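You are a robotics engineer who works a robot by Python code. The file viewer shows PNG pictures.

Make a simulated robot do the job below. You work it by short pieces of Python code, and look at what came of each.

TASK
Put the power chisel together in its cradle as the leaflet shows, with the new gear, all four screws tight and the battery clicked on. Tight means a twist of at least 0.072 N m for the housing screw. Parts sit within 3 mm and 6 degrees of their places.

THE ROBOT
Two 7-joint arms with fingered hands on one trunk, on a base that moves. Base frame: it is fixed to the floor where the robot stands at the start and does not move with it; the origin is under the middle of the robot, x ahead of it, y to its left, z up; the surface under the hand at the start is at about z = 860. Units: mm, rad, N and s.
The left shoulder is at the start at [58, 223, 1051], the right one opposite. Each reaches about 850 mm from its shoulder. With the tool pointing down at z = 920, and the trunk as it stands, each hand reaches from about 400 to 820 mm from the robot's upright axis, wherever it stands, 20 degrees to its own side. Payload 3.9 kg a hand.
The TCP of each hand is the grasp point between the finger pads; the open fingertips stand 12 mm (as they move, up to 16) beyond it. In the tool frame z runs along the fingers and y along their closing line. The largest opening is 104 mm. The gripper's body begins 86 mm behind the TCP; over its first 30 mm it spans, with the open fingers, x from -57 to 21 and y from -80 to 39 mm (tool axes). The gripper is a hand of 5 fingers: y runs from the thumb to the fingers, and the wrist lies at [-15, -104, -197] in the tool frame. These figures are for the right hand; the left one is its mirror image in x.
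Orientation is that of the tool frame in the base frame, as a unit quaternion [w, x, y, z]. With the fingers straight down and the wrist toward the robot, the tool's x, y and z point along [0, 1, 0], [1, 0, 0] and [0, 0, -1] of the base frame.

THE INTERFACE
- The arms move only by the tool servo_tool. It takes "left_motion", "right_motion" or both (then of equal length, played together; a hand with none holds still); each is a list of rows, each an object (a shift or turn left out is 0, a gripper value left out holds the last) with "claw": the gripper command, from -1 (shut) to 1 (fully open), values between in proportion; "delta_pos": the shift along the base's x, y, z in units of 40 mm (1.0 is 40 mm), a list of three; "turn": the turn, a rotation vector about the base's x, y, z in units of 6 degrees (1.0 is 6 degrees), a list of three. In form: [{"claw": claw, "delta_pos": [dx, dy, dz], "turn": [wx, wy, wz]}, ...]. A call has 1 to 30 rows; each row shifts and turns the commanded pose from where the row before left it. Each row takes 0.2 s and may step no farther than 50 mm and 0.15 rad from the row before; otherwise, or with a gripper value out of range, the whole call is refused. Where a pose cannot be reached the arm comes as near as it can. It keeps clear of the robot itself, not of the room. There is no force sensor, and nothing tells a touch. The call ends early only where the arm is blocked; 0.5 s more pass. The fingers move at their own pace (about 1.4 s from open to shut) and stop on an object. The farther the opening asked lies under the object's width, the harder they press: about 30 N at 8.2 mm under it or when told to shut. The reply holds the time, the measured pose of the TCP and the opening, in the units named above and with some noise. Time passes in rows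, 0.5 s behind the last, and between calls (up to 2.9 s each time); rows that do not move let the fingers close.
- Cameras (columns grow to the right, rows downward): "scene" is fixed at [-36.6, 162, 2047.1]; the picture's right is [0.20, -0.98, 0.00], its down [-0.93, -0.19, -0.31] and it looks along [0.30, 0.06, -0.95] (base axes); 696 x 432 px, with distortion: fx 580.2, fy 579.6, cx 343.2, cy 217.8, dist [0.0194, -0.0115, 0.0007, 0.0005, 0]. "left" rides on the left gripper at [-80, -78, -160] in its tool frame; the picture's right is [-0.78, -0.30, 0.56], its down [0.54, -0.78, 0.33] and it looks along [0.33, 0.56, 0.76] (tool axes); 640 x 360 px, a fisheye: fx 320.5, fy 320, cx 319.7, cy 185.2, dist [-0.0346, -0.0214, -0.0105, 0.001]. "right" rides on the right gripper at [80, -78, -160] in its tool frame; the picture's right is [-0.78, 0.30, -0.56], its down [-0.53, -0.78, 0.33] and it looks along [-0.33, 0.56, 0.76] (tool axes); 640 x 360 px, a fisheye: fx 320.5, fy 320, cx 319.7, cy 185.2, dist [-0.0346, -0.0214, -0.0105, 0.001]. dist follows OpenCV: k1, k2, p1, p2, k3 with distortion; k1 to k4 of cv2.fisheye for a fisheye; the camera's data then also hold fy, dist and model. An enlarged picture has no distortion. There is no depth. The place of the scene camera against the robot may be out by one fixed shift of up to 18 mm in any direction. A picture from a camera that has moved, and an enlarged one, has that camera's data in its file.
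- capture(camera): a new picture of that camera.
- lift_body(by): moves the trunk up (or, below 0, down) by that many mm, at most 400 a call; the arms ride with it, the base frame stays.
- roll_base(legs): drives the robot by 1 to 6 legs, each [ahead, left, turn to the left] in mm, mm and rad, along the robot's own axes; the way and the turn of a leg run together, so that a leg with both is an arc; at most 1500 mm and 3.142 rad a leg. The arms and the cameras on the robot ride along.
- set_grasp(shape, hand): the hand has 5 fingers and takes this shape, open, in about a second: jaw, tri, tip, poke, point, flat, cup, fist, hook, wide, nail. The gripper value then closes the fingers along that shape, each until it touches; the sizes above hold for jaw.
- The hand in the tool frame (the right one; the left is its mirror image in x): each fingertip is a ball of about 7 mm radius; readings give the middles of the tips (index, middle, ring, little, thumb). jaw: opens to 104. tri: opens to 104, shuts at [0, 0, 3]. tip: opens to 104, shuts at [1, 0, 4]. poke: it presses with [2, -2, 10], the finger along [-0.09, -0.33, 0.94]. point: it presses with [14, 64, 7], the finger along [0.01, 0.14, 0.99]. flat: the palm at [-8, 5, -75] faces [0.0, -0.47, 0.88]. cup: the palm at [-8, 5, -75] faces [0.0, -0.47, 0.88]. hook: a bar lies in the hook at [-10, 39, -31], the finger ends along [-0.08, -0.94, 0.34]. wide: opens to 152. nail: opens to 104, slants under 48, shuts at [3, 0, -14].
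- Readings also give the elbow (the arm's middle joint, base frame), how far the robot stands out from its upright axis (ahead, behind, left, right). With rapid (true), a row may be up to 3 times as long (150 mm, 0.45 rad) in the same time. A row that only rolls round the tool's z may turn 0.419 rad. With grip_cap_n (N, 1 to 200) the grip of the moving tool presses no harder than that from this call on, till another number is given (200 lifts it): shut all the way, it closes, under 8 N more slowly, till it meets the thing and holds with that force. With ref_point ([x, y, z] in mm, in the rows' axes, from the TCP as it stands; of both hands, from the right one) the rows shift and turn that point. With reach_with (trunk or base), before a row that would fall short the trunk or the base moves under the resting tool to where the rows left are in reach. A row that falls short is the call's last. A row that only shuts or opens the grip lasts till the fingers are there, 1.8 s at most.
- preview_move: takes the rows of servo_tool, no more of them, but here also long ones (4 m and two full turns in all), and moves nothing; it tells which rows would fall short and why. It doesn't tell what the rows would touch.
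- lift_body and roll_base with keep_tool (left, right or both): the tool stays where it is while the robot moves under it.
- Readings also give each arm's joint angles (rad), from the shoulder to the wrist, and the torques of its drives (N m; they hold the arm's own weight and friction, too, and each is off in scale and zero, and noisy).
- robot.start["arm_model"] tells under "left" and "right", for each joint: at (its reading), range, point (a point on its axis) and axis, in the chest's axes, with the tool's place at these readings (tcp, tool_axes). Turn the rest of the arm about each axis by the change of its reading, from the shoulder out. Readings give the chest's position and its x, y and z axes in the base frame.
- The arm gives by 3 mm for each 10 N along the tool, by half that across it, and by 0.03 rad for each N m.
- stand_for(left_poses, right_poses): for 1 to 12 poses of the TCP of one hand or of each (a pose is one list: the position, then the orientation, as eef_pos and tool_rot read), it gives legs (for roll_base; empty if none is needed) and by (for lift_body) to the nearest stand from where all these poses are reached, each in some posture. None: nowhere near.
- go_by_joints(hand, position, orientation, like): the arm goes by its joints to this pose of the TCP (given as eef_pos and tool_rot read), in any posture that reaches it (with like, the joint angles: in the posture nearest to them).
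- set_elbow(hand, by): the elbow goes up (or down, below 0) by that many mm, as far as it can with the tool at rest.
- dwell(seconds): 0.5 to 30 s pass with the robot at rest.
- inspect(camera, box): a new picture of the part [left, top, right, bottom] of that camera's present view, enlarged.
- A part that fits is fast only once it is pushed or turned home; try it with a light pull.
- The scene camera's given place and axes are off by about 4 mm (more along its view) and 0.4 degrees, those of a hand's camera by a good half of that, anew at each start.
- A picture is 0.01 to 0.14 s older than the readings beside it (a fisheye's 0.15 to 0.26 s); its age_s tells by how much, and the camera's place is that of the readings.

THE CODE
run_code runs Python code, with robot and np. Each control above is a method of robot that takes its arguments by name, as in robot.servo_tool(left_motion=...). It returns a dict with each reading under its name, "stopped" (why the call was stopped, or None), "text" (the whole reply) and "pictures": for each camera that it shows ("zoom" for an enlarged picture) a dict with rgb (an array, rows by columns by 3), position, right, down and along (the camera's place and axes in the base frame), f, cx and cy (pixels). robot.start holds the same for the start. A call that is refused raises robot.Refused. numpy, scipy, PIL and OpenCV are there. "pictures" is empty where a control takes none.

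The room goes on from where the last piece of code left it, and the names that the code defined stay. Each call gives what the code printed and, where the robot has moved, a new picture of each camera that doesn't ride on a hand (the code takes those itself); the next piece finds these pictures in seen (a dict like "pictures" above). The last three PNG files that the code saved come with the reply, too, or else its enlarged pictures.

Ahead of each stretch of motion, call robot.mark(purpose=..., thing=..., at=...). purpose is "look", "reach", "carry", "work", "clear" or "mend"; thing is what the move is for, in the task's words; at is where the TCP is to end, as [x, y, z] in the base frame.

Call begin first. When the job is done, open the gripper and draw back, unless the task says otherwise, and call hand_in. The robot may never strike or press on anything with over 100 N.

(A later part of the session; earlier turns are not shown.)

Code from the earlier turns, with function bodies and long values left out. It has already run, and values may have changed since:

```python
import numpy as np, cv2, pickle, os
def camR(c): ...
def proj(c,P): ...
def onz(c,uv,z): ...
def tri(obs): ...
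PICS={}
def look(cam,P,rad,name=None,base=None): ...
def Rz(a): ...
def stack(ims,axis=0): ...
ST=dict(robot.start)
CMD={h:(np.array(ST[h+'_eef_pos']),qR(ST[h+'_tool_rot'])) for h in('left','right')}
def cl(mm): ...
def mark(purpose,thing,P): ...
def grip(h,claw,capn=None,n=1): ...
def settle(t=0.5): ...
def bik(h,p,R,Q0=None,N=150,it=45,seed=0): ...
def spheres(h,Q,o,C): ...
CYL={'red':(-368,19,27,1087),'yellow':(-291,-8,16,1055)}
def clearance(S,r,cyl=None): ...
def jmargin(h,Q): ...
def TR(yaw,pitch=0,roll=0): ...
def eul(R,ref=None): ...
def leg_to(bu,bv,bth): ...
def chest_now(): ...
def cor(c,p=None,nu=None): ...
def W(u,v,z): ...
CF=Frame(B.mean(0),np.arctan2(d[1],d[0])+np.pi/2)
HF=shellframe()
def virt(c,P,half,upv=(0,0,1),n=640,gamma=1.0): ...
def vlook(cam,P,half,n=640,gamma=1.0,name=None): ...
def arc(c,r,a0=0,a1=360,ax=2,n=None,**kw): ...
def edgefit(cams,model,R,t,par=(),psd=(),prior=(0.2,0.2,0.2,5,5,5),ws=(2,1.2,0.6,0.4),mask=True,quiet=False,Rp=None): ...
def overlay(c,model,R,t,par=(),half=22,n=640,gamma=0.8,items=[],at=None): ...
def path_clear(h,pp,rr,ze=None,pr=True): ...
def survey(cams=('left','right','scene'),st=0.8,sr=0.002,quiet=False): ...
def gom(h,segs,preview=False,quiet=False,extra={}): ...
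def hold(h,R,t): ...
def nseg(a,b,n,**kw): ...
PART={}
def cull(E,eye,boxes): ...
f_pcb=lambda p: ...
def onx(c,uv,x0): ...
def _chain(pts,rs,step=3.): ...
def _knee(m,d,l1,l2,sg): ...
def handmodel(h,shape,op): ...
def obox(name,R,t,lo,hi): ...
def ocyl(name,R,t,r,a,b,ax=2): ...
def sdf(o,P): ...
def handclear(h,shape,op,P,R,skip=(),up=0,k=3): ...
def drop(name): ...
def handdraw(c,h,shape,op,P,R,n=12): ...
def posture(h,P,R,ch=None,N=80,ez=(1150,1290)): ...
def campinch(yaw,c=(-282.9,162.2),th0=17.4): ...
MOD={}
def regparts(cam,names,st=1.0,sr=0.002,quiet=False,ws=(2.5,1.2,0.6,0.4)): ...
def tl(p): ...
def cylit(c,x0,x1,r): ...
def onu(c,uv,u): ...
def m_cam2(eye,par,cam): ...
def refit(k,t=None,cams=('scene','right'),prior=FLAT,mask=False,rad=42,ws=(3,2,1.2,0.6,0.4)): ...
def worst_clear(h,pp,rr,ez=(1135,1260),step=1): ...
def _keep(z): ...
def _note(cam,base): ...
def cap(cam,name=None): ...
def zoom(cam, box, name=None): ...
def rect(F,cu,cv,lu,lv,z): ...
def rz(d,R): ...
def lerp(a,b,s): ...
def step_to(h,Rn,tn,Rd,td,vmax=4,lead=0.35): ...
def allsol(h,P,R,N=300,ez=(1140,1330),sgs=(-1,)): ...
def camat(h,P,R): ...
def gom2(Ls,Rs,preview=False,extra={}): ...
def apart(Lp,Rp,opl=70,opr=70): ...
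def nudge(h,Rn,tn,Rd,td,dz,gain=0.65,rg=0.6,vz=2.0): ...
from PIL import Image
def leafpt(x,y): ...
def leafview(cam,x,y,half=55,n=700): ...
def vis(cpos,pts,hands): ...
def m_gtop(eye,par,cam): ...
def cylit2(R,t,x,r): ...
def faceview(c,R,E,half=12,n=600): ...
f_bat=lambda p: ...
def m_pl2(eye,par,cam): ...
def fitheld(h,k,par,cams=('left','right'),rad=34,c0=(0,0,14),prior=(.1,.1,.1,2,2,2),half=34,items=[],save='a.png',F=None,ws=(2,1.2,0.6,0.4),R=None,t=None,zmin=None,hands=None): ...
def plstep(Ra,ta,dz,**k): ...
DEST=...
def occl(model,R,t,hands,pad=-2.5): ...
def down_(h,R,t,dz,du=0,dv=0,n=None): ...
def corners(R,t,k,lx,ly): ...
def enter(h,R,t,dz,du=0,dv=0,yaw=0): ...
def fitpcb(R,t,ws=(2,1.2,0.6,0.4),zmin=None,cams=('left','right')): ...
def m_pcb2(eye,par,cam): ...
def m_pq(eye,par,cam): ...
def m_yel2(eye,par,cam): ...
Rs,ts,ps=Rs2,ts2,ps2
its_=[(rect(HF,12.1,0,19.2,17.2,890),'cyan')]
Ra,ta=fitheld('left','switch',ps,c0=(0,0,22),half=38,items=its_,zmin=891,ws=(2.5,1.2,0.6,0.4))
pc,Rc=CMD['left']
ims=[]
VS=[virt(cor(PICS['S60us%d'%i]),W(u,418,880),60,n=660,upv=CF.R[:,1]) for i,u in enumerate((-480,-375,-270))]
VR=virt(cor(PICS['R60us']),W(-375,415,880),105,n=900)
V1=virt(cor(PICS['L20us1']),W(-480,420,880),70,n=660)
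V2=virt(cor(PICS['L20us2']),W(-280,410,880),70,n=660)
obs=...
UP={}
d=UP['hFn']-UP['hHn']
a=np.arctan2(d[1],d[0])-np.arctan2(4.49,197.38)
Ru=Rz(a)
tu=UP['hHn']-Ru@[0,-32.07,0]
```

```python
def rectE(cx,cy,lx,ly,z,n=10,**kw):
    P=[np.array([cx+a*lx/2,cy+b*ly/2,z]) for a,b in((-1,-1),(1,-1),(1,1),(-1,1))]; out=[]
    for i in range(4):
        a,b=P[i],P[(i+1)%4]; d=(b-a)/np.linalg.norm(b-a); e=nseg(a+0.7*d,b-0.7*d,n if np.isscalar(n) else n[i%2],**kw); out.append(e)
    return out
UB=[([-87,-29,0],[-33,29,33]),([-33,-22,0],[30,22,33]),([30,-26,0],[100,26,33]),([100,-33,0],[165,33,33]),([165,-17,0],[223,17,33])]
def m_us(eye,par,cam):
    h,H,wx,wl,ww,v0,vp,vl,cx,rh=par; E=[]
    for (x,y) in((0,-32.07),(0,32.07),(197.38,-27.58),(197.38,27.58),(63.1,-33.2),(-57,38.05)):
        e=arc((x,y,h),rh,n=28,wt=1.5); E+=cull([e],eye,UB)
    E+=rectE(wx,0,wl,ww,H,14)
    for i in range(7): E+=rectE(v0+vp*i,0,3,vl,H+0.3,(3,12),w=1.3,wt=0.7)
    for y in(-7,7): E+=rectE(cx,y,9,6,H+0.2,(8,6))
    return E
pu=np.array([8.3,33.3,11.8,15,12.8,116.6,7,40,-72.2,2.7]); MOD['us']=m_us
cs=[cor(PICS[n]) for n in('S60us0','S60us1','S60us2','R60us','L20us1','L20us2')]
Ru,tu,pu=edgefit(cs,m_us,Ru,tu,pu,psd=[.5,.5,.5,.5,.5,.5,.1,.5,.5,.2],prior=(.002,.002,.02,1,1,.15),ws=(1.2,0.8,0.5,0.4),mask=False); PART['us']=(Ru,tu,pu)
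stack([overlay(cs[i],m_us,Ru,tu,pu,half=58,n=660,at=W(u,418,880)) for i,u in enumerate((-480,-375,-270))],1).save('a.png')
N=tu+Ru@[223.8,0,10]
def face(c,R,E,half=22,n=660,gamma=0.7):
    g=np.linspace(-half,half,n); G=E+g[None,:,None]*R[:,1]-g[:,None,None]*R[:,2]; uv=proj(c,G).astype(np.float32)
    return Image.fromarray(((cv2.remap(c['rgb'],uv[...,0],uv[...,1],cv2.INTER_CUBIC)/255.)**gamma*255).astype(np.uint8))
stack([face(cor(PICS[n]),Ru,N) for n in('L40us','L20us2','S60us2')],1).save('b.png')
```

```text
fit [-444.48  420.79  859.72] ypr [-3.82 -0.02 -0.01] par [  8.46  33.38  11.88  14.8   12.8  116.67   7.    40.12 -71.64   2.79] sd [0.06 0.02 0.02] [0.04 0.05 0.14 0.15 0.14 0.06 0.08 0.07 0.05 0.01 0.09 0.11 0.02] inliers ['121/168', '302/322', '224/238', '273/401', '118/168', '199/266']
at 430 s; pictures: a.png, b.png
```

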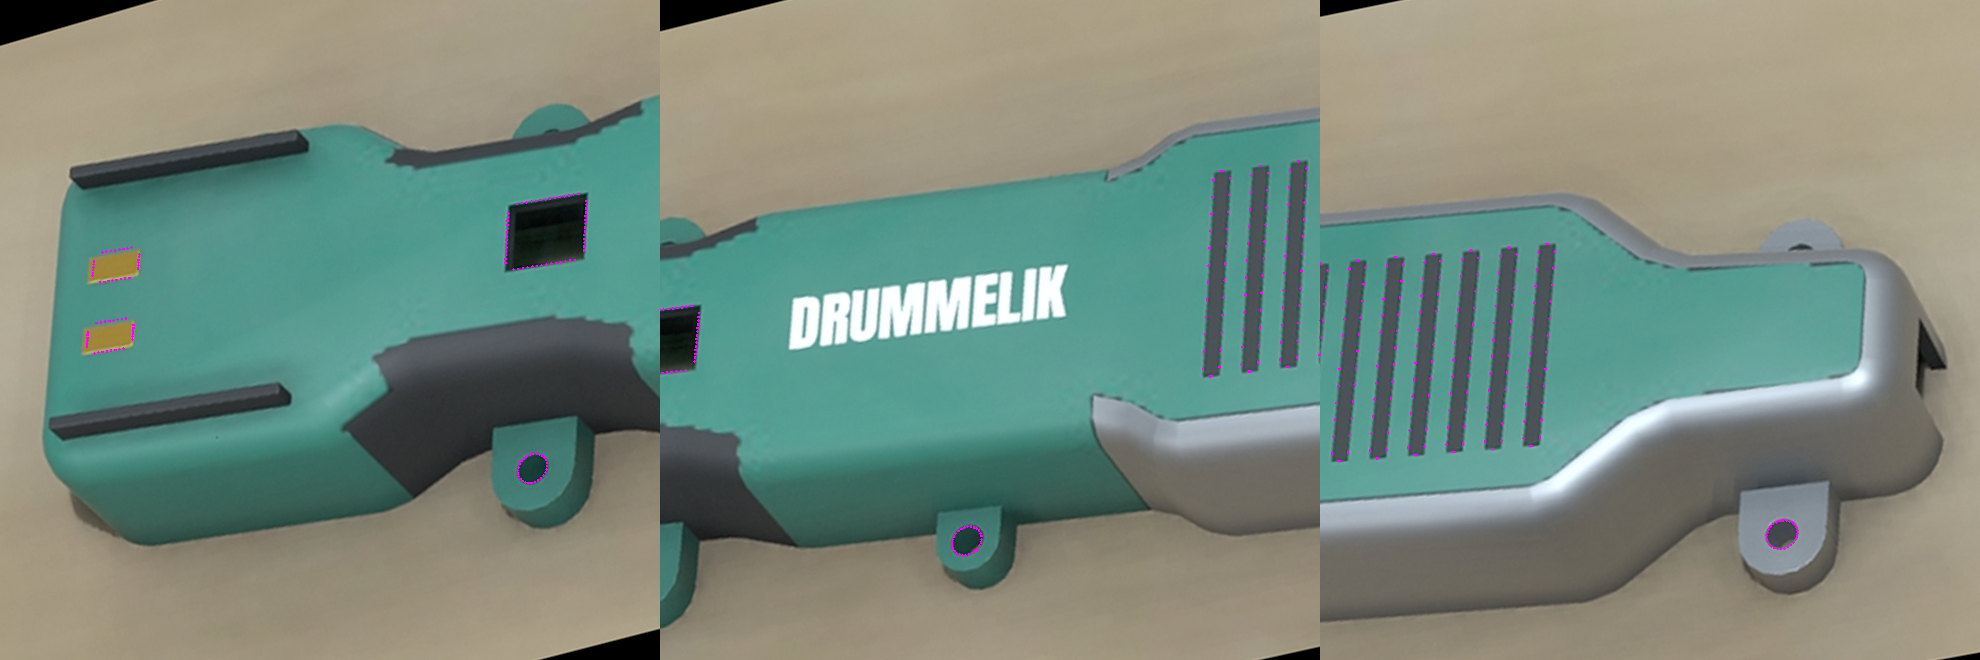

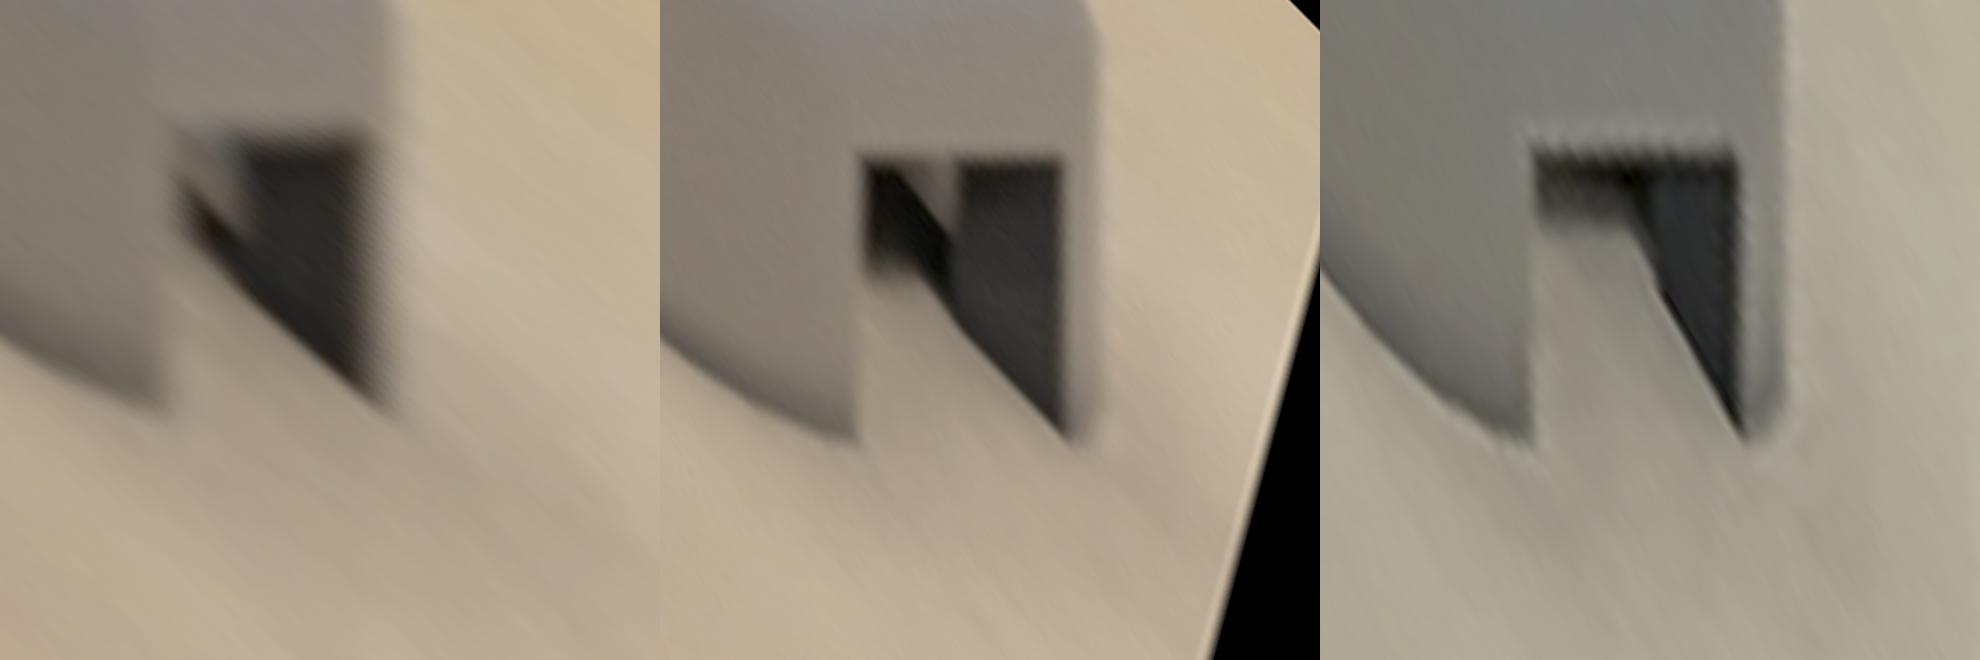

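```python
print({k:v for k,v in ST.items() if k not in('text','pictures','arm_model') and not k.startswith(('left','right'))})
o,C=chest_now(); print(CF.l(o),CF.R.T@C)
c=cor(cap('scene')); print('table edge',CF.l(onz(c,np.array([[100,315.],[300,322],[500,331]]),859.7)), 'base front',CF.l(onz(c,np.array([[315,351.]]),250)))
def sols2(h,P,R,dch,ez=(1130,1300),dz=0):
    o,C=chest_now(); o=o+CF.R@np.r_[dch,dz]; Q=bik(h,C.T@(P-o),C.T@R,N=300)
    if not len(Q): return 'none'
    S,r=spheres(h,Q,o,C); c=clearance(S,r); m=jmargin(h,Q); e=S[:,5,2]; ok=(Q[:,5]<0)&(Q[:,2]<-0.4)&(e>ez[0])&(e<ez[1])
    if not ok.any(): return 'none*'
    idx=np.where(ok)[0]; idx=idx[np.argsort(e[idx])]; pick=[idx[0],idx[len(idx)//2],idx[-1]]
    return ' | '.join('ez %.0f clr %.0f m %.2f q4 %.2f'%(e[i],c[i],m[i],Q[i,3]) for i in pick)
Pu=tu+Ru@[70,0,21+3.6]; Pp=HF.w([70,0,892+24.6])
for d in((0,100),(-60,80),(-60,110),(-120,80),(-120,110),(-60,140)):
    print(d)
    for pi in(0,-6):
        print('  pick',pi,sols2('left',Pu,TR(-3.8,pi,0),d),'\n     up',sols2('left',Pu+[0,0,70],TR(-3.8,pi,0),d),'\n     place',sols2('left',Pp,TR(0,pi,0),d))
```

```text
{'stopped': None, 'time': 430.2, 'trunk travel left (down, up)': [-367.0, 24.0], 'robot x, y, heading': [-161.8, 241.7, 0.15], 'stands out': [574.0, 323.0, 365.0, 519.0], 'chest position': [-186.1, 236.3, 1249.7], 'chest axes': [[0.9893, 0.146, -0.0053], [-0.146, 0.9893, 0.0012], [0.0054, -0.0004, 1.0]]}
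[ -19.07 -410.01 1249.7 ] [[-0.   -1.    0.  ]
 [ 1.   -0.    0.01]
 [-0.01  0.    1.  ]]
table edge [[-442.26 -132.13  859.7 ]
 [ -33.2  -123.54  859.7 ]
 [ 372.04 -118.    859.7 ]] base front [[ -32.88 -131.16  250.  ]]
(0, 100)
  pick 0 ez 1140 clr -9 m 0.27 q4 0.30 | ez 1159 clr 10 m 0.27 q4 0.30 | ez 1185 clr 37 m 0.01 q4 0.30 
     up ez 1139 clr -10 m 0.56 q4 0.60 | ez 1186 clr 37 m 0.56 q4 0.60 | ez 1259 clr 110 m 0.00 q4 0.60 
     place ez 1135 clr 16 m 0.16 q4 2.23 | ez 1219 clr 103 m 0.29 q4 2.23 | ez 1290 clr 185 m 0.29 q4 2.23
  pick -6 ez 1131 clr -18 m 0.56 q4 0.60 | ez 1170 clr 21 m 0.56 q4 0.60 | ez 1215 clr 65 m 0.00 q4 0.60 
     up ez 1130 clr -17 m 0.75 q4 0.79 | ez 1188 clr 43 m 0.75 q4 0.79 | ez 1273 clr 123 m 0.00 q4 0.79 
     place ez 1135 clr 24 m 0.10 q4 2.24 | ez 1191 clr 84 m 0.20 q4 2.24 | ez 1256 clr 160 m 0.27 q4 2.24
(-60, 80)
  pick 0 none 
     up ez 1149 clr 0 m 0.46 q4 0.49 | ez 1184 clr 36 m 0.46 q4 0.49 | ez 1246 clr 97 m 0.00 q4 0.49 
     place ez 1131 clr 6 m 0.19 q4 2.02 | ez 1196 clr 68 m 0.34 q4 2.02 | ez 1284 clr 167 m 0.22 q4 2.02
  pick -6 ez 1130 clr -17 m 0.47 q4 0.50 | ez 1162 clr 15 m 0.47 q4 0.50 | ez 1204 clr 55 m 0.00 q4 0.50 
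     up ez 1134 clr -6 m 0.69 q4 0.72 | ez 1181 clr 44 m 0.69 q4 0.72 | ez 1267 clr 118 m 0.00 q4 0.72 
     place ez 1159 clr 39 m 0.19 q4 2.04 | ez 1190 clr 71 m 0.25 q4 2.04 | ez 1243 clr 129 m 0.24 q4 2.04
(-60, 110)
  pick 0 ez 1131 clr -7 m 0.65 q4 0.68 | ez 1175 clr 35 m 0.65 q4 0.68 | ez 1231 clr 83 m 0.00 q4 0.68 
     up ez 1130 clr -4 m 0.81 q4 0.84 | ez 1191 clr 60 m 0.81 q4 0.84 | ez 1286 clr 139 m 0.00 q4 0.84 
     place ez 1147 clr 34 m 0.17 q4 2.07 | ez 1188 clr 74 m 0.26 q4 2.07 | ez 1267 clr 157 m 0.20 q4 2.07
  pick -6 ez 1134 clr 16 m 0.80 q4 0.84 | ez 1178 clr 49 m 0.80 q4 0.84 | ez 1228 clr 85 m 0.19 q4 0.84 
     up ez 1132 clr 21 m 0.95 q4 0.98 | ez 1188 clr 71 m 0.95 q4 0.98 | ez 1282 clr 140 m 0.14 q4 0.98 
     place ez 1131 clr 24 m 0.07 q4 2.09 | ez 1193 clr 89 m 0.20 q4 2.09 | ez 1261 clr 161 m 0.14 q4 2.09
(-120, 80)
  pick 0 ez 1143 clr -6 m 0.25 q4 0.28 | ez 1158 clr 10 m 0.25 q4 0.28 | ez 1183 clr 34 m 0.00 q4 0.28 
     up ez 1134 clr -12 m 0.56 q4 0.59 | ez 1177 clr 42 m 0.56 q4 0.59 | ez 1259 clr 112 m 0.00 q4 0.59 
     place ez 1131 clr 4 m 0.20 q4 1.82 | ez 1204 clr 74 m 0.18 q4 1.82 | ez 1246 clr 119 m 0.12 q4 1.82
  pick -6 ez 1130 clr 8 m 0.57 q4 0.60 | ez 1171 clr 39 m 0.57 q4 0.60 | ez 1215 clr 69 m 0.00 q4 0.60 
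     up ez 1132 clr 20 m 0.76 q4 0.79 | ez 1184 clr 69 m 0.76 q4 0.79 | ez 1275 clr 132 m 0.00 q4 0.79 
     place ez 1145 clr 23 m 0.18 q4 1.84 | ez 1204 clr 81 m 0.14 q4 1.84 | ez 1285 clr 171 m 0.00 q4 1.84
(-120, 110)
  pick 0 ez 1130 clr 24 m 0.72 q4 0.75 | ez 1176 clr 59 m 0.72 q4 0.75 | ez 1239 clr 98 m 0.00 q4 0.75 
     up ez 1131 clr 30 m 0.80 q4 0.90 | ez 1189 clr 83 m 0.87 q4 0.90 | ez 1294 clr 153 m 0.00 q4 0.90 
     place ez 1145 clr 25 m 0.18 q4 1.87 | ez 1218 clr 98 m 0.12 q4 1.87 | ez 1291 clr 169 m 0.00 q4 1.87
  pick -6 ez 1133 clr 48 m 0.86 q4 0.90 | ez 1185 clr 78 m 0.72 q4 0.90 | ez 1248 clr 110 m 0.00 q4 0.90 
     up ez 1131 clr 54 m 0.90 q4 1.04 | ez 1191 clr 99 m 0.96 q4 1.04 | ez 1293 clr 157 m 0.09 q4 1.04 
     place ez 1133 clr 21 m 0.10 q4 1.89 | ez 1197 clr 84 m 0.10 q4 1.89 | ez 1258 clr 148 m 0.00 q4 1.89
(-60, 140)
  pick 0 ez 1131 clr 24 m 0.91 q4 0.95 | ez 1190 clr 68 m 0.78 q4 0.95 | ez 1253 clr 113 m 0.08 q4 0.95 
     up ez 1130 clr 26 m 0.96 q4 1.07 | ez 1196 clr 84 m 1.04 q4 1.07 | ez 1299 clr 153 m 0.10 q4 1.07 
     place ez 1141 clr 51 m 0.10 q4 2.12 | ez 1198 clr 105 m 0.24 q4 2.12 | ez 1290 clr 176 m 0.09 q4 2.12
  pick -6 ez 1130 clr 39 m 1.02 q4 1.06 | ez 1203 clr 85 m 0.62 q4 1.06 | ez 1262 clr 122 m 0.00 q4 1.06 
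     up ez 1131 clr 46 m 1.07 q4 1.18 | ez 1200 clr 97 m 0.99 q4 1.18 | ez 1299 clr 156 m 0.11 q4 1.18 
     place ez 1156 clr 70 m 0.06 q4 2.13 | ez 1267 clr 166 m 0.05 q4 2.13 | ez 1291 clr 183 m 0.00 q4 2.13
at 430 s; pictures: none, as the robot has not moved
```

```python
z=zoom('scene',[0,230,696,432]) if False else None
c=cap('scene'); I=Image.fromarray(((c['rgb']/255.)**0.6*255).astype(np.uint8)).crop((0,250,696,432)).resize((1392,364),Image.LANCZOS); I.save('a.png')
Image.fromarray(((cap('right')['rgb']/255.)**0.7*255).astype(np.uint8)).resize((1280,720),Image.LANCZOS).save('b.png')
cc=cor(c); print(CF.l(onz(cc,np.array([[232,432.],[405,432],[250,385],[385,385],[315,351]]),250)))
print([n for n in ('S0','S2','S3','S4','S5','S6','S8','S9') if n in PICS])
stack([Image.fromarray(((PICS[n]['rgb']/255.)**0.6*255).astype(np.uint8)) for n in('S0','L7','R7')],1).save('c.png')
```

```text
[[-257.21 -374.17  250.  ]
 [ 244.92 -345.08  250.  ]
 [-219.08 -240.79  250.  ]
 [ 182.39 -217.67  250.  ]
 [ -32.88 -131.16  250.  ]]
['S0', 'S2', 'S3', 'S4', 'S5', 'S6', 'S8', 'S9']
at 430 s; pictures: a.png, b.png, c.png
```

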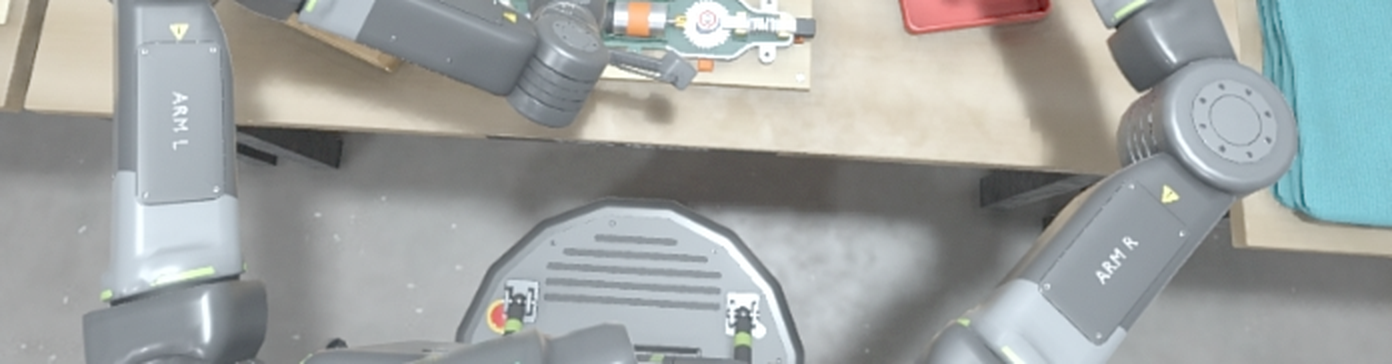

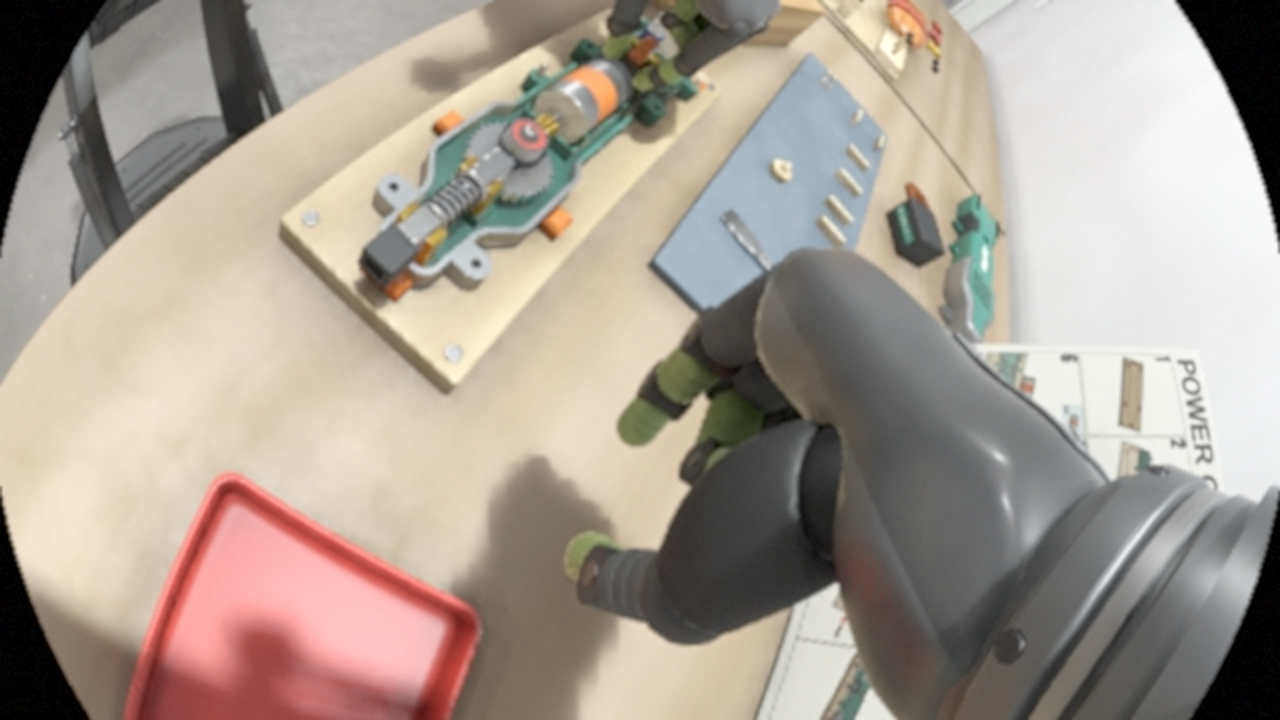

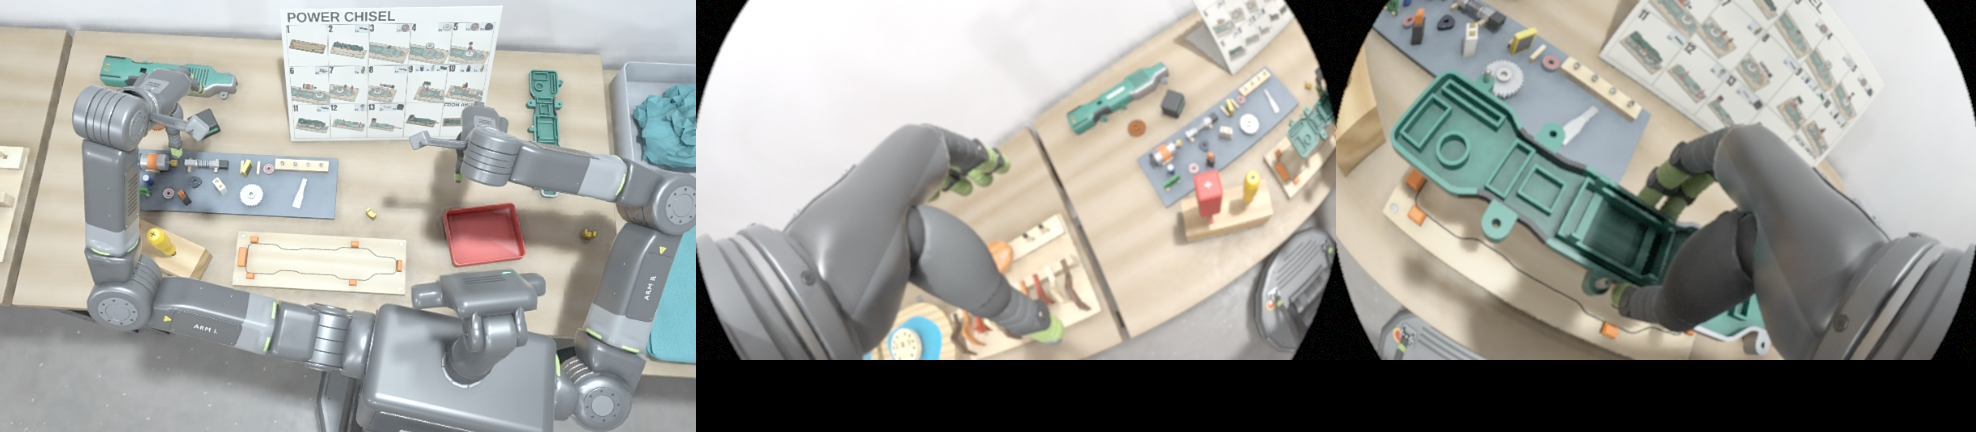

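```python
print('start base',CF.l([0,0,0]),'legs',CF.l(onz(cc,np.array([[170,330.],[491,350]]),0)))
ims=[]
for n,P,h_ in(('Sdrv',W(-340,5,990),110),):
    ims.append(Image.fromarray(PICS[n]['rgb']))
z=look('right',W(-369,17,1000),110,'R60drv'); ims.append(Image.fromarray(virt(cor(z),W(-350,10,990),110,n=700)['rgb']))
stack(ims,1).save('a.png')
out=[]
for n in PICS:
    if 'rgb' not in PICS[n]: continue
    c=cor(PICS[n]); P=W(-369,17,1000); q=(P-c['position'])@camR(c)
    if q[2]<=0: continue
    uv=proj(c,P); H,Wd=c['rgb'].shape[:2]
    if 0<uv[0]<Wd and 0<uv[1]<H: out.append((n,CF.l(c['position']).round(0).tolist(),round(c['f']/np.linalg.norm(c['position']-P),1)))
print(out)
```

```text
start base [ 241.19 -259.22    0.  ] legs [[-557.69  -68.39    0.  ]
 [ 558.45  -72.48    0.  ]]
[('L0d', [-147.0, 61.0, 1351.0], np.float64(1.8)), ('S0e', [69.0, -273.0, 2051.0], np.float64(1.4)), ('L0f', [-147.0, 61.0, 1351.0], np.float64(1.2)), ('L0g', [-147.0, 61.0, 1351.0], np.float64(0.9)), ('L0h', [-147.0, 61.0, 1351.0], np.float64(0.6)), ('S0', [69.0, -273.0, 2051.0], np.float64(0.5)), ('Sdrv', [69.0, -273.0, 2051.0], np.float64(2.1)), ('R7', [-64.0, -75.0, 1168.0], np.float64(0.9)), ('L7', [-453.0, -123.0, 1541.0], np.float64(0.6)), ('L7_brgA', [-453.0, -123.0, 1541.0], np.float64(4.2)), ('L7d', [-453.0, -123.0, 1541.0], np.float64(3.4)), ('L50drv', [-230.0, 252.0, 1098.0], np.float64(2.2)), ('L50ydrv', [-230.0, 252.0, 1098.0], np.float64(3.1)), ('R60drv', [306.0, 48.0, 1134.0], np.float64(2.2))]
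at 430 s; pictures: a.png
```

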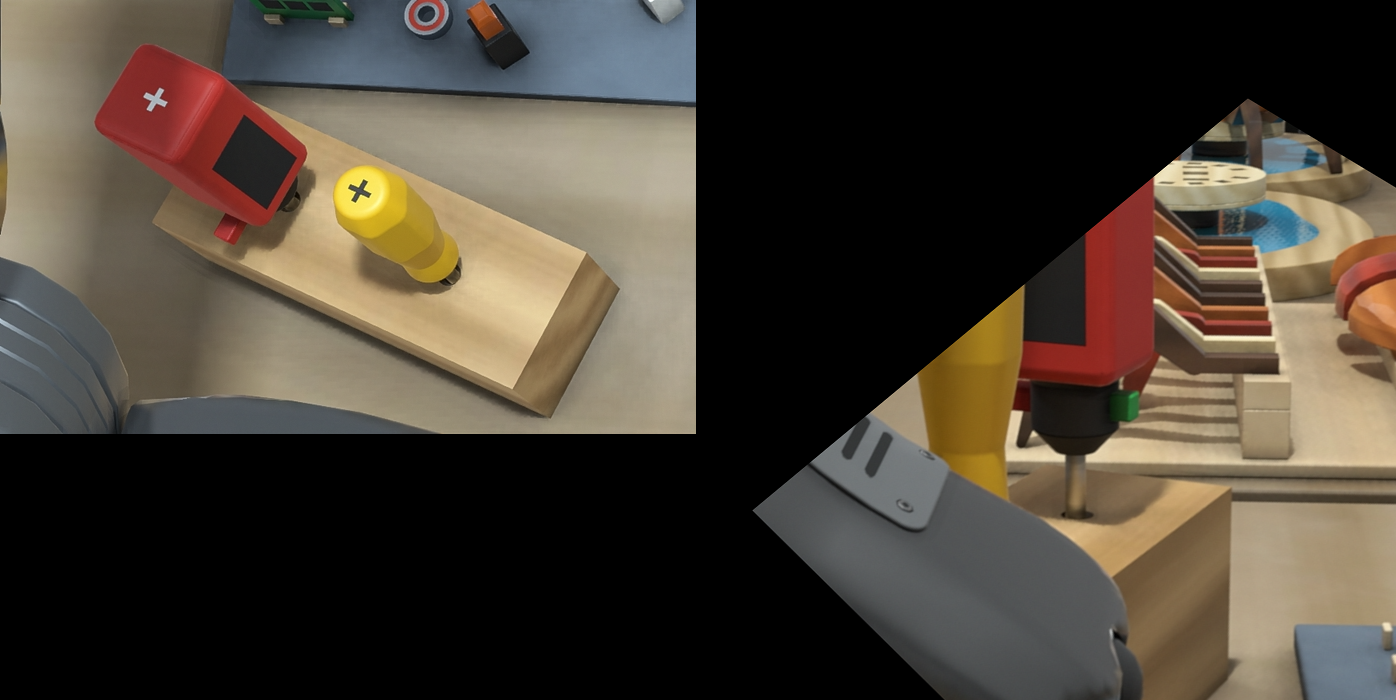

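```python
def SG(psi,tilt=0,h='left'):
    """side grip: tool z heads psi degrees from v toward u, dipped by tilt; index finger on top"""
    z=np.array([np.sin(np.radians(psi))*np.cos(np.radians(tilt)),np.cos(np.radians(psi))*np.cos(np.radians(tilt)),-np.sin(np.radians(tilt))])
    y=np.array([-np.cos(np.radians(psi)),np.sin(np.radians(psi)),0])*(1 if h=='left' else -1); return CF.R@np.c_[np.cross(y,z),y,z]
def sols3(h,P,R,dch=(0,0),dz=0,cyl=None):
    o,C=chest_now(); o=o+CF.R@np.r_[dch,dz]; Q=bik(h,C.T@(P-o),C.T@R,N=300)
    if not len(Q): return 'none'
    S,r=spheres(h,Q,o,C); c=clearance(S,r,cyl); m=jmargin(h,Q); i=np.argmax(np.minimum(m,c/80)); 
    return 'm %.2f clr %.0f elbow %s q %s'%(m[i],c[i],S[i,5].round(0),Q[i].round(1))
YC={'yellow':CYL['yellow']}
for tilt in(0,25,45):
    print('tilt',tilt)
    print('  stand',sols3('left',W(-369,17,1045),SG(21,tilt),cyl=YC)); print('  lifted',sols3('left',W(-369,17,1100),SG(21,tilt),cyl=YC))
    for nm,P in(('scr1',W(-97,212,1040)),('scr4',W(-13,212,1040)),('Hn',W(-66,-32,1055)),('Hf',W(-66,32,1055)),('Fn',W(131,-28,1055)),('Ff',W(131,28,1055))):
        for psi in(20,50,80): print('  ',nm,psi,sols3('left',P,SG(psi,tilt),cyl=YC))
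```

```text
tilt 0
  stand m 0.22 clr 30 elbow [-374. -502.  981.] q [-0.5  0.4  0.2  2.3 -0.6 -0.5  2.6]
  lifted m 0.08 clr 48 elbow [-550. -275. 1294.] q [-1.   1.9  0.1  2.4  2.4  1.6  0.7]
   scr1 20 m 0.64 clr 76 elbow [-303. -193.  983.] q [ 0.6  0.2 -0.9  1.6  2.2  1.3 -0.2]
   scr1 50 m 0.53 clr 43 elbow [-277. -270.  941.] q [ 0.3  0.1 -0.3  1.7 -0.1 -0.4  1.9]
   scr1 80 m 0.05 clr 4 elbow [-393.  -82. 1255.] q [ 1.6  0.5 -2.5  1.4 -1.3 -0.9 -1.6]
   scr4 20 m 0.50 clr 59 elbow [-256. -140. 1019.] q [ 0.8  0.1 -1.2  1.4  2.3  1.5 -0.1]
   scr4 50 m 0.48 clr 98 elbow [-256. -241.  950.] q [ 0.4  0.1 -0.6  1.6 -0.6 -0.5  2.4]
   scr4 80 m 0.33 clr 31 elbow [-235. -218.  961.] q [ 0.4 -0.  -0.2  1.4 -1.9  0.6 -2.7]
   Hn 20 m 0.29 clr 139 elbow [-221. -470.  938.] q [-0.3 -0.  -0.8  2.2 -1.6 -1.   2.7]
   Hn 50 m 0.11 clr 124 elbow [-270. -502.  951.] q [-0.5  0.1 -0.5  2.4 -0.6 -0.4  2. ]
   Hn 80 m 0.21 clr 91 elbow [-202. -450.  934.] q [-0.3 -0.1  0.1  2.3 -2.   1.  -2.6]
   Hf 20 m 0.40 clr 131 elbow [-232. -387.  923.] q [-0.1  0.  -0.8  2.1  1.8  1.1 -0.5]
   Hf 50 m 0.24 clr 116 elbow [-268. -431.  929.] q [-0.2  0.1 -0.4  2.3 -0.5 -0.5  2. ]
   Hf 80 m 0.38 clr 46 elbow [-270. -384.  924.] q [-0.1  0.1 -0.1  2.1 -2.   0.8 -2.5]
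   Fn 20 m 0.12 clr 213 elbow [-132. -252.  965.] q [ 0.4 -0.3 -1.5  1.6  1.9  1.9 -0.3]
   Fn 50 m 0.47 clr 130 elbow [-246. -211.  965.] q [ 0.5  0.1 -1.5  2.   2.1  1.5 -0.3]
   Fn 80 m 0.43 clr 220 elbow [-263. -342.  925.] q [ 0.1  0.1 -0.8  2.1 -0.2 -0.5  1.9]
   Ff 20 m 0.14 clr 171 elbow [-137. -204.  989.] q [ 0.6 -0.3 -1.5  1.5  2.   1.9 -0.2]
   Ff 50 m 0.50 clr 66 elbow [-253. -147. 1013.] q [ 0.8  0.1 -1.6  1.9  2.3  1.5 -0.1]
   Ff 80 m 0.57 clr 162 elbow [-282. -270.  942.] q [ 0.3  0.2 -0.9  1.9 -0.2 -0.5  2.1]
tilt 25
  stand m 0.04 clr 27 elbow [-563. -320. 1273.] q [-0.8  1.7  0.1  2.5 -0.3 -1.3 -3. ]
  lifted none
   scr1 20 m 0.53 clr 80 elbow [-271. -180.  987.] q [ 0.6  0.1 -0.8  1.7 -0.6 -1.4  2.3]
   scr1 50 m 0.55 clr 43 elbow [-283. -226.  960.] q [ 0.4  0.1 -0.4  1.8  0.  -1.   1.6]
   scr1 80 m 0.57 clr 38 elbow [-460. -134. 1199.] q [ 1.4  0.8 -1.7  1.6  0.3 -0.1  2.4]
   scr4 20 m 0.41 clr 58 elbow [-236. -133. 1026.] q [ 0.8  0.  -1.   1.6 -0.5 -1.6  2.5]
   scr4 50 m 0.64 clr 51 elbow [-306. -168. 1002.] q [ 0.6  0.2 -0.8  1.7 -0.2 -1.   2.1]
   scr4 80 m 0.62 clr 38 elbow [-412. -104. 1172.] q [ 1.3  0.6 -1.6  1.6  0.3 -0.3  2.4]
   Hn 20 m 0.15 clr 139 elbow [-145. -462.  950.] q [-0.3 -0.3 -0.8  2.4 -1.3 -1.3  1.9]
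   Hn 50 none
   Hn 80 m 0.02 clr 99 elbow [-150. -390.  936.] q [-0.1 -0.3  0.1  2.5 -2.5  1.5 -2.6]
   Hf 20 m 0.28 clr 130 elbow [-230. -300.  931.] q [ 0.2  0.  -0.9  2.2  2.2  1.7 -1. ]
   Hf 50 m 0.09 clr 116 elbow [-136. -408.  942.] q [-0.2 -0.3 -0.3  2.4 -0.2 -1.1  1.1]
   Hf 80 m 0.22 clr 66 elbow [-242. -331.  925.] q [ 0.1  0.  -0.   2.3 -2.5  1.3 -2.3]
   Fn 20 m 0.01 clr 239 elbow [ -98. -259.  977.] q [ 0.4 -0.4 -1.3  1.7 -1.1 -2.   2.4]
   Fn 50 m 0.32 clr 164 elbow [-197. -231.  958.] q [ 0.4 -0.1 -1.3  2.1 -0.7 -1.7  2.2]
   Fn 80 m 0.30 clr 234 elbow [-199. -324.  929.] q [ 0.1 -0.1 -0.8  2.2 -0.1 -1.1  1.4]
   Ff 20 m 0.04 clr 194 elbow [-108. -210.  998.] q [ 0.6 -0.4 -1.3  1.6 -0.9 -2.   2.5]
   Ff 50 m 0.38 clr 100 elbow [-217. -170.  993.] q [ 0.7 -0.  -1.3  2.  -0.5 -1.6  2.4]
   Ff 80 m 0.45 clr 153 elbow [-248. -235.  953.] q [ 0.4  0.1 -0.8  2.1  0.  -1.1  1.6]
tilt 45
  stand m 0.02 clr 26 elbow [-434. -203. 1453.] q [-0.6  2.5 -0.1  2.5  0.2 -1.1 -2.6]
  lifted none
   scr1 20 m 0.48 clr 155 elbow [-311.  -55. 1294.] q [ 1.7  0.3 -2.   1.7 -2.4  1.5 -0.1]
   scr1 50 m 0.73 clr 59 elbow [-409. -111. 1146.] q [ 1.2  0.6 -1.3  1.8  0.4 -1.2  2.2]
   scr1 80 m 0.89 clr 71 elbow [-443. -129. 1164.] q [ 1.2  0.7 -1.3  1.6  0.9 -0.7  1.5]
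   scr4 20 m 0.44 clr 148 elbow [-240.  -45. 1271.] q [ 1.7  0.1 -1.9  1.5 -2.4  1.6 -0.1]
   scr4 50 m 0.65 clr 60 elbow [-343.  -74. 1160.] q [ 1.3  0.4 -1.4  1.7  0.4 -1.3  2.3]
   scr4 80 m 0.94 clr 78 elbow [-391.  -90. 1181.] q [ 1.3  0.5 -1.5  1.6  0.8 -0.7  1.8]
   Hn 20 m 0.17 clr 140 elbow [-209.  -70. 1375.] q [ 2.  -0.  -2.1  2.3 -2.   1.8  0.7]
   Hn 50 none
   Hn 80 none
   Hf 20 m 0.31 clr 133 elbow [-241.  -69. 1376.] q [ 2.   0.  -2.2  2.2 -2.1  1.7  0.5]
   Hf 50 m 0.12 clr 125 elbow [-168. -311.  936.] q [ 0.1 -0.2 -0.5  2.4  2.7  1.6 -2. ]
   Hf 80 m 0.18 clr 97 elbow [-330. -250.  960.] q [ 0.3  0.3 -0.4  2.3 -2.7  1.5 -2. ]
   Fn 20 none
   Fn 50 m 0.20 clr 212 elbow [-157.  -58. 1297.] q [ 1.7 -0.2 -1.9  2.  -2.4  1.8  0.1]
   Fn 80 m 0.34 clr 121 elbow [-217. -193.  977.] q [ 0.6 -0.  -1.   2.2 -0.  -1.6  1.6]
   Ff 20 m 0.02 clr 224 elbow [-102.  -75. 1273.] q [ 1.7 -0.4 -1.8  1.6  1.  -2.  -2.9]
   Ff 50 m 0.30 clr 169 elbow [-190.  -48. 1267.] q [ 1.6 -0.1 -1.8  1.9 -2.5  1.7 -0.1]
   Ff 80 m 0.49 clr 53 elbow [-255. -134. 1025.] q [ 0.8  0.1 -1.1  2.   0.2 -1.5  1.8]
at 430 s; pictures: none, as the robot has not moved
```

```python
o0,C0=chest_now()
def bestm(h,P,R,d,cyl,N=60,br=None):
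    o=o0+CF.R@np.array(d,float); Q=bik(h,C0.T@(P-o),C0.T@R,N=N,it=35)
    if br is not None and len(Q): Q=Q[br(Q)]
    if not len(Q): return -1,None
    S,r=spheres(h,Q,o,C0); c=clearance(S,r,cyl); m=np.minimum(np.minimum(jmargin(h,Q),c/70),((S[...,2]-r)[:,:15].min(1)-900)/60); i=m.argmax(); return m[i],Q[i]
BR=lambda Q:(Q[:,5]<-0.2)&(Q[:,2]<0.3)
import time; t0=time.time(); res=[]
for d in((0,0,0),(0,-70,0),(0,-140,0),(80,-70,0),(80,0,0)):
    for yw in(-21,69,-111):
        for ro in(-60,-30,0,30,60):
            R=TR(yw,0,ro); zt=1050 if abs(ro)<45 else 1040
            m0,q0=bestm('left',W(-369,17,zt),R,d,YC,br=BR)
            if m0<0.1: continue
            m1,_=bestm('left',W(-369,17,zt+55),R,d,YC,br=BR)
            if m1<0.08: continue
            ms=[]
            for P in(W(-55,212,zt),W(-66,-32,zt+15),W(131,0,zt+15)):
                mm=[(bestm('left',P,TR(y2,0,ro),d,YC,N=30,br=BR)[0],y2) for y2 in(-150,-120,-90,-60,-30,0,30)]; ms.append(max(mm))
            res.append((min(m0,m1,*[m for m,_ in ms]),d,yw,ro,round(m0,2),round(m1,2),[(round(m,2),y) for m,y in ms]))
res.sort(key=lambda r:-r[0]); print(time.time()-t0)
for r in res[:25]: print('%.2f'%r[0],r[1:4],float(r[4]),float(r[5]),[(float(a),b) for a,b in r[6]])
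```

```text
43.52610635757446
0.68 ((80, -70, 0), -21, -30) 0.73 0.68 [(0.95, 0), (0.8, -60), (0.75, -30)]
0.64 ((0, -70, 0), -21, -30) 0.81 0.84 [(0.8, 0), (0.72, -60), (0.64, -30)]
0.56 ((0, 0, 0), -21, -30) 0.74 0.74 [(0.96, 0), (0.56, -60), (0.63, -30)]
0.53 ((0, -140, 0), -21, -30) 0.83 0.76 [(0.53, 30), (0.82, -30), (0.56, -30)]
0.52 ((0, -70, 0), -21, -60) 0.61 0.56 [(0.52, 30), (0.58, -30), (0.78, -30)]
0.50 ((80, -70, 0), -21, 30) 0.5 0.5 [(0.88, -60), (0.58, -120), (0.78, -120)]
0.50 ((80, -70, 0), -21, 0) 0.83 0.84 [(0.8, -30), (0.5, -60), (0.69, -30)]
0.50 ((0, -140, 0), -21, -60) 0.51 0.5 [(0.71, 30), (0.58, -30), (0.72, 0)]
0.48 ((80, 0, 0), -21, -30) 0.75 0.65 [(0.98, 0), (0.57, -60), (0.48, -30)]
0.46 ((80, 0, 0), -21, 0) 0.6 0.61 [(0.8, -30), (0.46, -150), (0.67, -120)]
0.45 ((0, -140, 0), -21, 30) 0.52 0.66 [(0.45, -60), (0.88, -120), (0.5, -90)]
0.45 ((0, 0, 0), -21, -60) 0.59 0.49 [(0.46, -30), (0.45, -30), (0.7, -30)]
0.44 ((0, -70, 0), -21, 0) 0.65 0.67 [(0.62, -30), (0.53, -60), (0.44, -30)]
0.42 ((80, -70, 0), 69, -30) 0.42 0.43 [(0.95, 0), (0.8, -60), (0.75, -30)]
0.42 ((0, -140, 0), 69, -30) 0.42 0.51 [(0.53, 30), (0.82, -30), (0.56, -30)]
0.41 ((0, 0, 0), -21, 0) 0.41 0.42 [(0.76, -30), (0.5, -150), (0.49, -60)]
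0.39 ((0, -70, 0), -21, 30) 0.39 0.39 [(0.69, -60), (0.58, -120), (0.53, -90)]
0.37 ((80, 0, 0), -21, -60) 0.37 0.43 [(0.51, 30), (0.51, -60), (0.6, -30)]
0.37 ((0, -140, 0), 69, -60) 0.37 0.4 [(0.71, 30), (0.58, -30), (0.72, 0)]
0.33 ((80, -70, 0), -21, -60) 0.33 0.39 [(0.79, 30), (0.58, -30), (0.73, -30)]
0.33 ((0, 0, 0), -111, 30) 0.33 0.6 [(0.82, -60), (0.58, -150), (0.59, -150)]
0.33 ((0, -140, 0), -111, 30) 0.33 0.59 [(0.45, -60), (0.88, -120), (0.5, -90)]
0.33 ((0, -70, 0), -111, 30) 0.33 0.63 [(0.69, -60), (0.58, -120), (0.53, -90)]
0.33 ((80, -70, 0), -111, 30) 0.33 0.44 [(0.88, -60), (0.58, -120), (0.78, -120)]
0.33 ((80, 0, 0), -111, 30) 0.33 0.5 [(0.92, -90), (0.43, -150), (0.63, -150)]
at 430 s; pictures: none, as the robot has not moved
```

```python
for h in('left','right'):
    print(h,[round(clearance(*spheres(h,np.array(ST[h+'_joint angles']),o0+CF.R@np.array([-90,125,0])*s_+[0,0,70*(h=='left')],C0))[0]) for s_ in(0,.25,.5,.75,1)])
print(leg_to(-110,-260,0), ST['robot x, y, heading'], CF.l(np.r_[ST['robot x, y, heading'][:2],0]),np.degrees(ST['robot x, y, heading'][2]-CF.ang))
print(sols2('left',Pu,TR(-3.8,0,0),(-90,125)),'\n',sols2('left',Pu+[0,0,70],TR(-3.8,0,0),(-90,125)))
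for i,(lo,hi) in enumerate(UB): obox('us.%d'%i,Ru,tu,lo,hi)
obox('us.d',Ru,tu,[56,-40,0],[70,-26,8.5])
# widths of the shell, from its rim on the table
c=cor(PICS['S60us1']); v=VS[1]
for px_ in((160,539),(260,528),(420,510),(470,504)): print('near rim',Ru.T@(onz(v,np.array(px_,float),859.7)-tu))
```

```text
left [174, 155, 137, 127, 124]
right [197, 169, 140, 112, 83]
[125.54827516400985, 88.52035545891853, -0.008033434846303672] [-161.8, 241.7, 0.15] [ -20.98 -385.19    0.  ] 0.46028191168652755
ez 1132 clr 27 m 0.83 q4 0.87 | ez 1187 clr 68 m 0.77 q4 0.87 | ez 1251 clr 110 m 0.00 q4 0.87 
 ez 1132 clr 31 m 0.91 q4 1.00 | ez 1191 clr 83 m 0.96 q4 1.00 | ez 1297 clr 154 m 0.07 q4 1.00
near rim [ 30.26 -26.35  -0.04]
near rim [ 50.04 -26.39  -0.04]
near rim [ 81.31 -26.36  -0.05]
near rim [ 90.98 -26.28  -0.06]
at 430 s; pictures: none, as the robot has not moved
```

```python
pc,Rc=CMD['left']; RU=TR(eul(Ru)[0],0,-12)
mark('clear','switch',pc+[0,0,80]); grip('left',cl(27))
segs=[([(pc+[0,0,18],Rc)],dict(n=1,ease=False)),([(pc+[0,0,45],Rc),(W(-110,60,990),TR(-3,2,-2)),(W(-185,175,990),RU)],dict(vmax=36))]
pp,rr=gom('left',segs,preview=True); o=path_clear('left',pp,rr); worst_clear('left',pp,rr,ez=(1180,1280))
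if o[:,0].min()>35:
    mark('reach','upper shell',Pu); gom('left',segs); settle()
    SHP=np.array([0.3,0.3,0.002]); survey(); SHP=np.array([0.02,0.02,0.0001])
    Ra,ta=fitheld('left','switch',ps,cams=('scene','right'),c0=(0,0,30),half=30,R=HF.R,t=DEST['switch'],prior=(.05,.05,.05,1,1,2),items=its_,zmin=900,ws=(1.2,0.6,0.4)); PART['switch']=(Ra,ta,ps)
    stack([Image.fromarray(vlook('scene',HF.w([u,0,900]),85,n=900)['rgb']) for u in(-10,160)],1).save('b.png')
    Image.fromarray(cap('left')['rgb']).save('c.png')
```

```text
left t 431.7 uvz [-55.24   1.95 915.3 ] yaw -2.63 err [-1.2   0.92 -0.27] [ 0.   -0.12 -0.23] open 29.5 tip stopped None
   q [ 1.62  0.28 -2.09  2.06  0.75 -1.39  1.93] tau [14.07  0.41  4.76  0.4  -0.65 -0.58 -0.01] elbow [-320.  -50. 1256.]
   tips [[0.4, 20.8, 3.9], [7.8, -4.0, -47.3], [25.0, -6.2, -57.9], [36.5, -8.3, -63.1], [-0.7, -23.3, 2.5]]
10 rows: every row is in reach
clr [117. 128. 139. 154. 133. 113. 100.  92.  91.  89.  86.] 
margin [0.45 0.42 0.4  0.38 0.39 0.44 0.51 0.54 0.54 0.54 0.54] 
elbow z [1255. 1267. 1278. 1294. 1299. 1299. 1294. 1290. 1287. 1284. 1283.] 
q end [ 1.74  0.75 -2.02  1.67  1.13 -0.68  1.2 ]
worst clr [90. 54. 66. 91. 87. 80. 78. 71. 68. 57. 60.]
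left t 434.9 uvz [-185.3   174.08  988.9 ] yaw -4.20 err [-0.3  -0.92 -1.1 ] [ 0.27  0.28 -0.38] open 28.8 tip stopped None
   q [ 1.72  0.75 -2.02  1.68  1.1  -0.69  1.22] tau [15.18  0.19  5.82 -0.47 -0.46  0.28  0.01] elbow [-456. -123. 1282.]
   tips [[0.4, 20.8, 3.9], [9.1, -4.3, -48.4], [24.9, -6.8, -56.6], [36.5, -7.3, -62.2], [-0.7, -23.3, 2.5]]
  left true [-185.15  175.43  989.57] yaw -4.10 true-cmd [-0.15  0.43 -0.43] cHf 0.00
  right true [215.73 110.18 974.65] yaw 100.00 true-cmd [ 0.73  0.18 -0.35] boltBR 0.02 boltFR 0.01 cHn 0.02 cHf 0.02 cFn 0.02 cFf 0.02
  shell [-66.15  -0.34] -0.039 deg cHn 0.02 cHf 0.00 cFn 0.00 cFf 0.02
fit [-54.42   0.29 882.  ] ypr [-0.33  0.36  0.18] par [16.94 15.53 34.11 11.28 10.07 49.85] sd [0.2  0.23 0.27] [0.15 0.14 0.08 0.01 0.01 0.01 0.01 0.01 0.01] inliers ['103/231', '143/211']
   expected [ 12.08   0.01 881.5 ] [0. 0. 0.] -> found [ 11.73   0.64 882.  ] [-0.29  0.36  0.18]
at 435 s; pictures: scene, a.png, b.png, c.png
```

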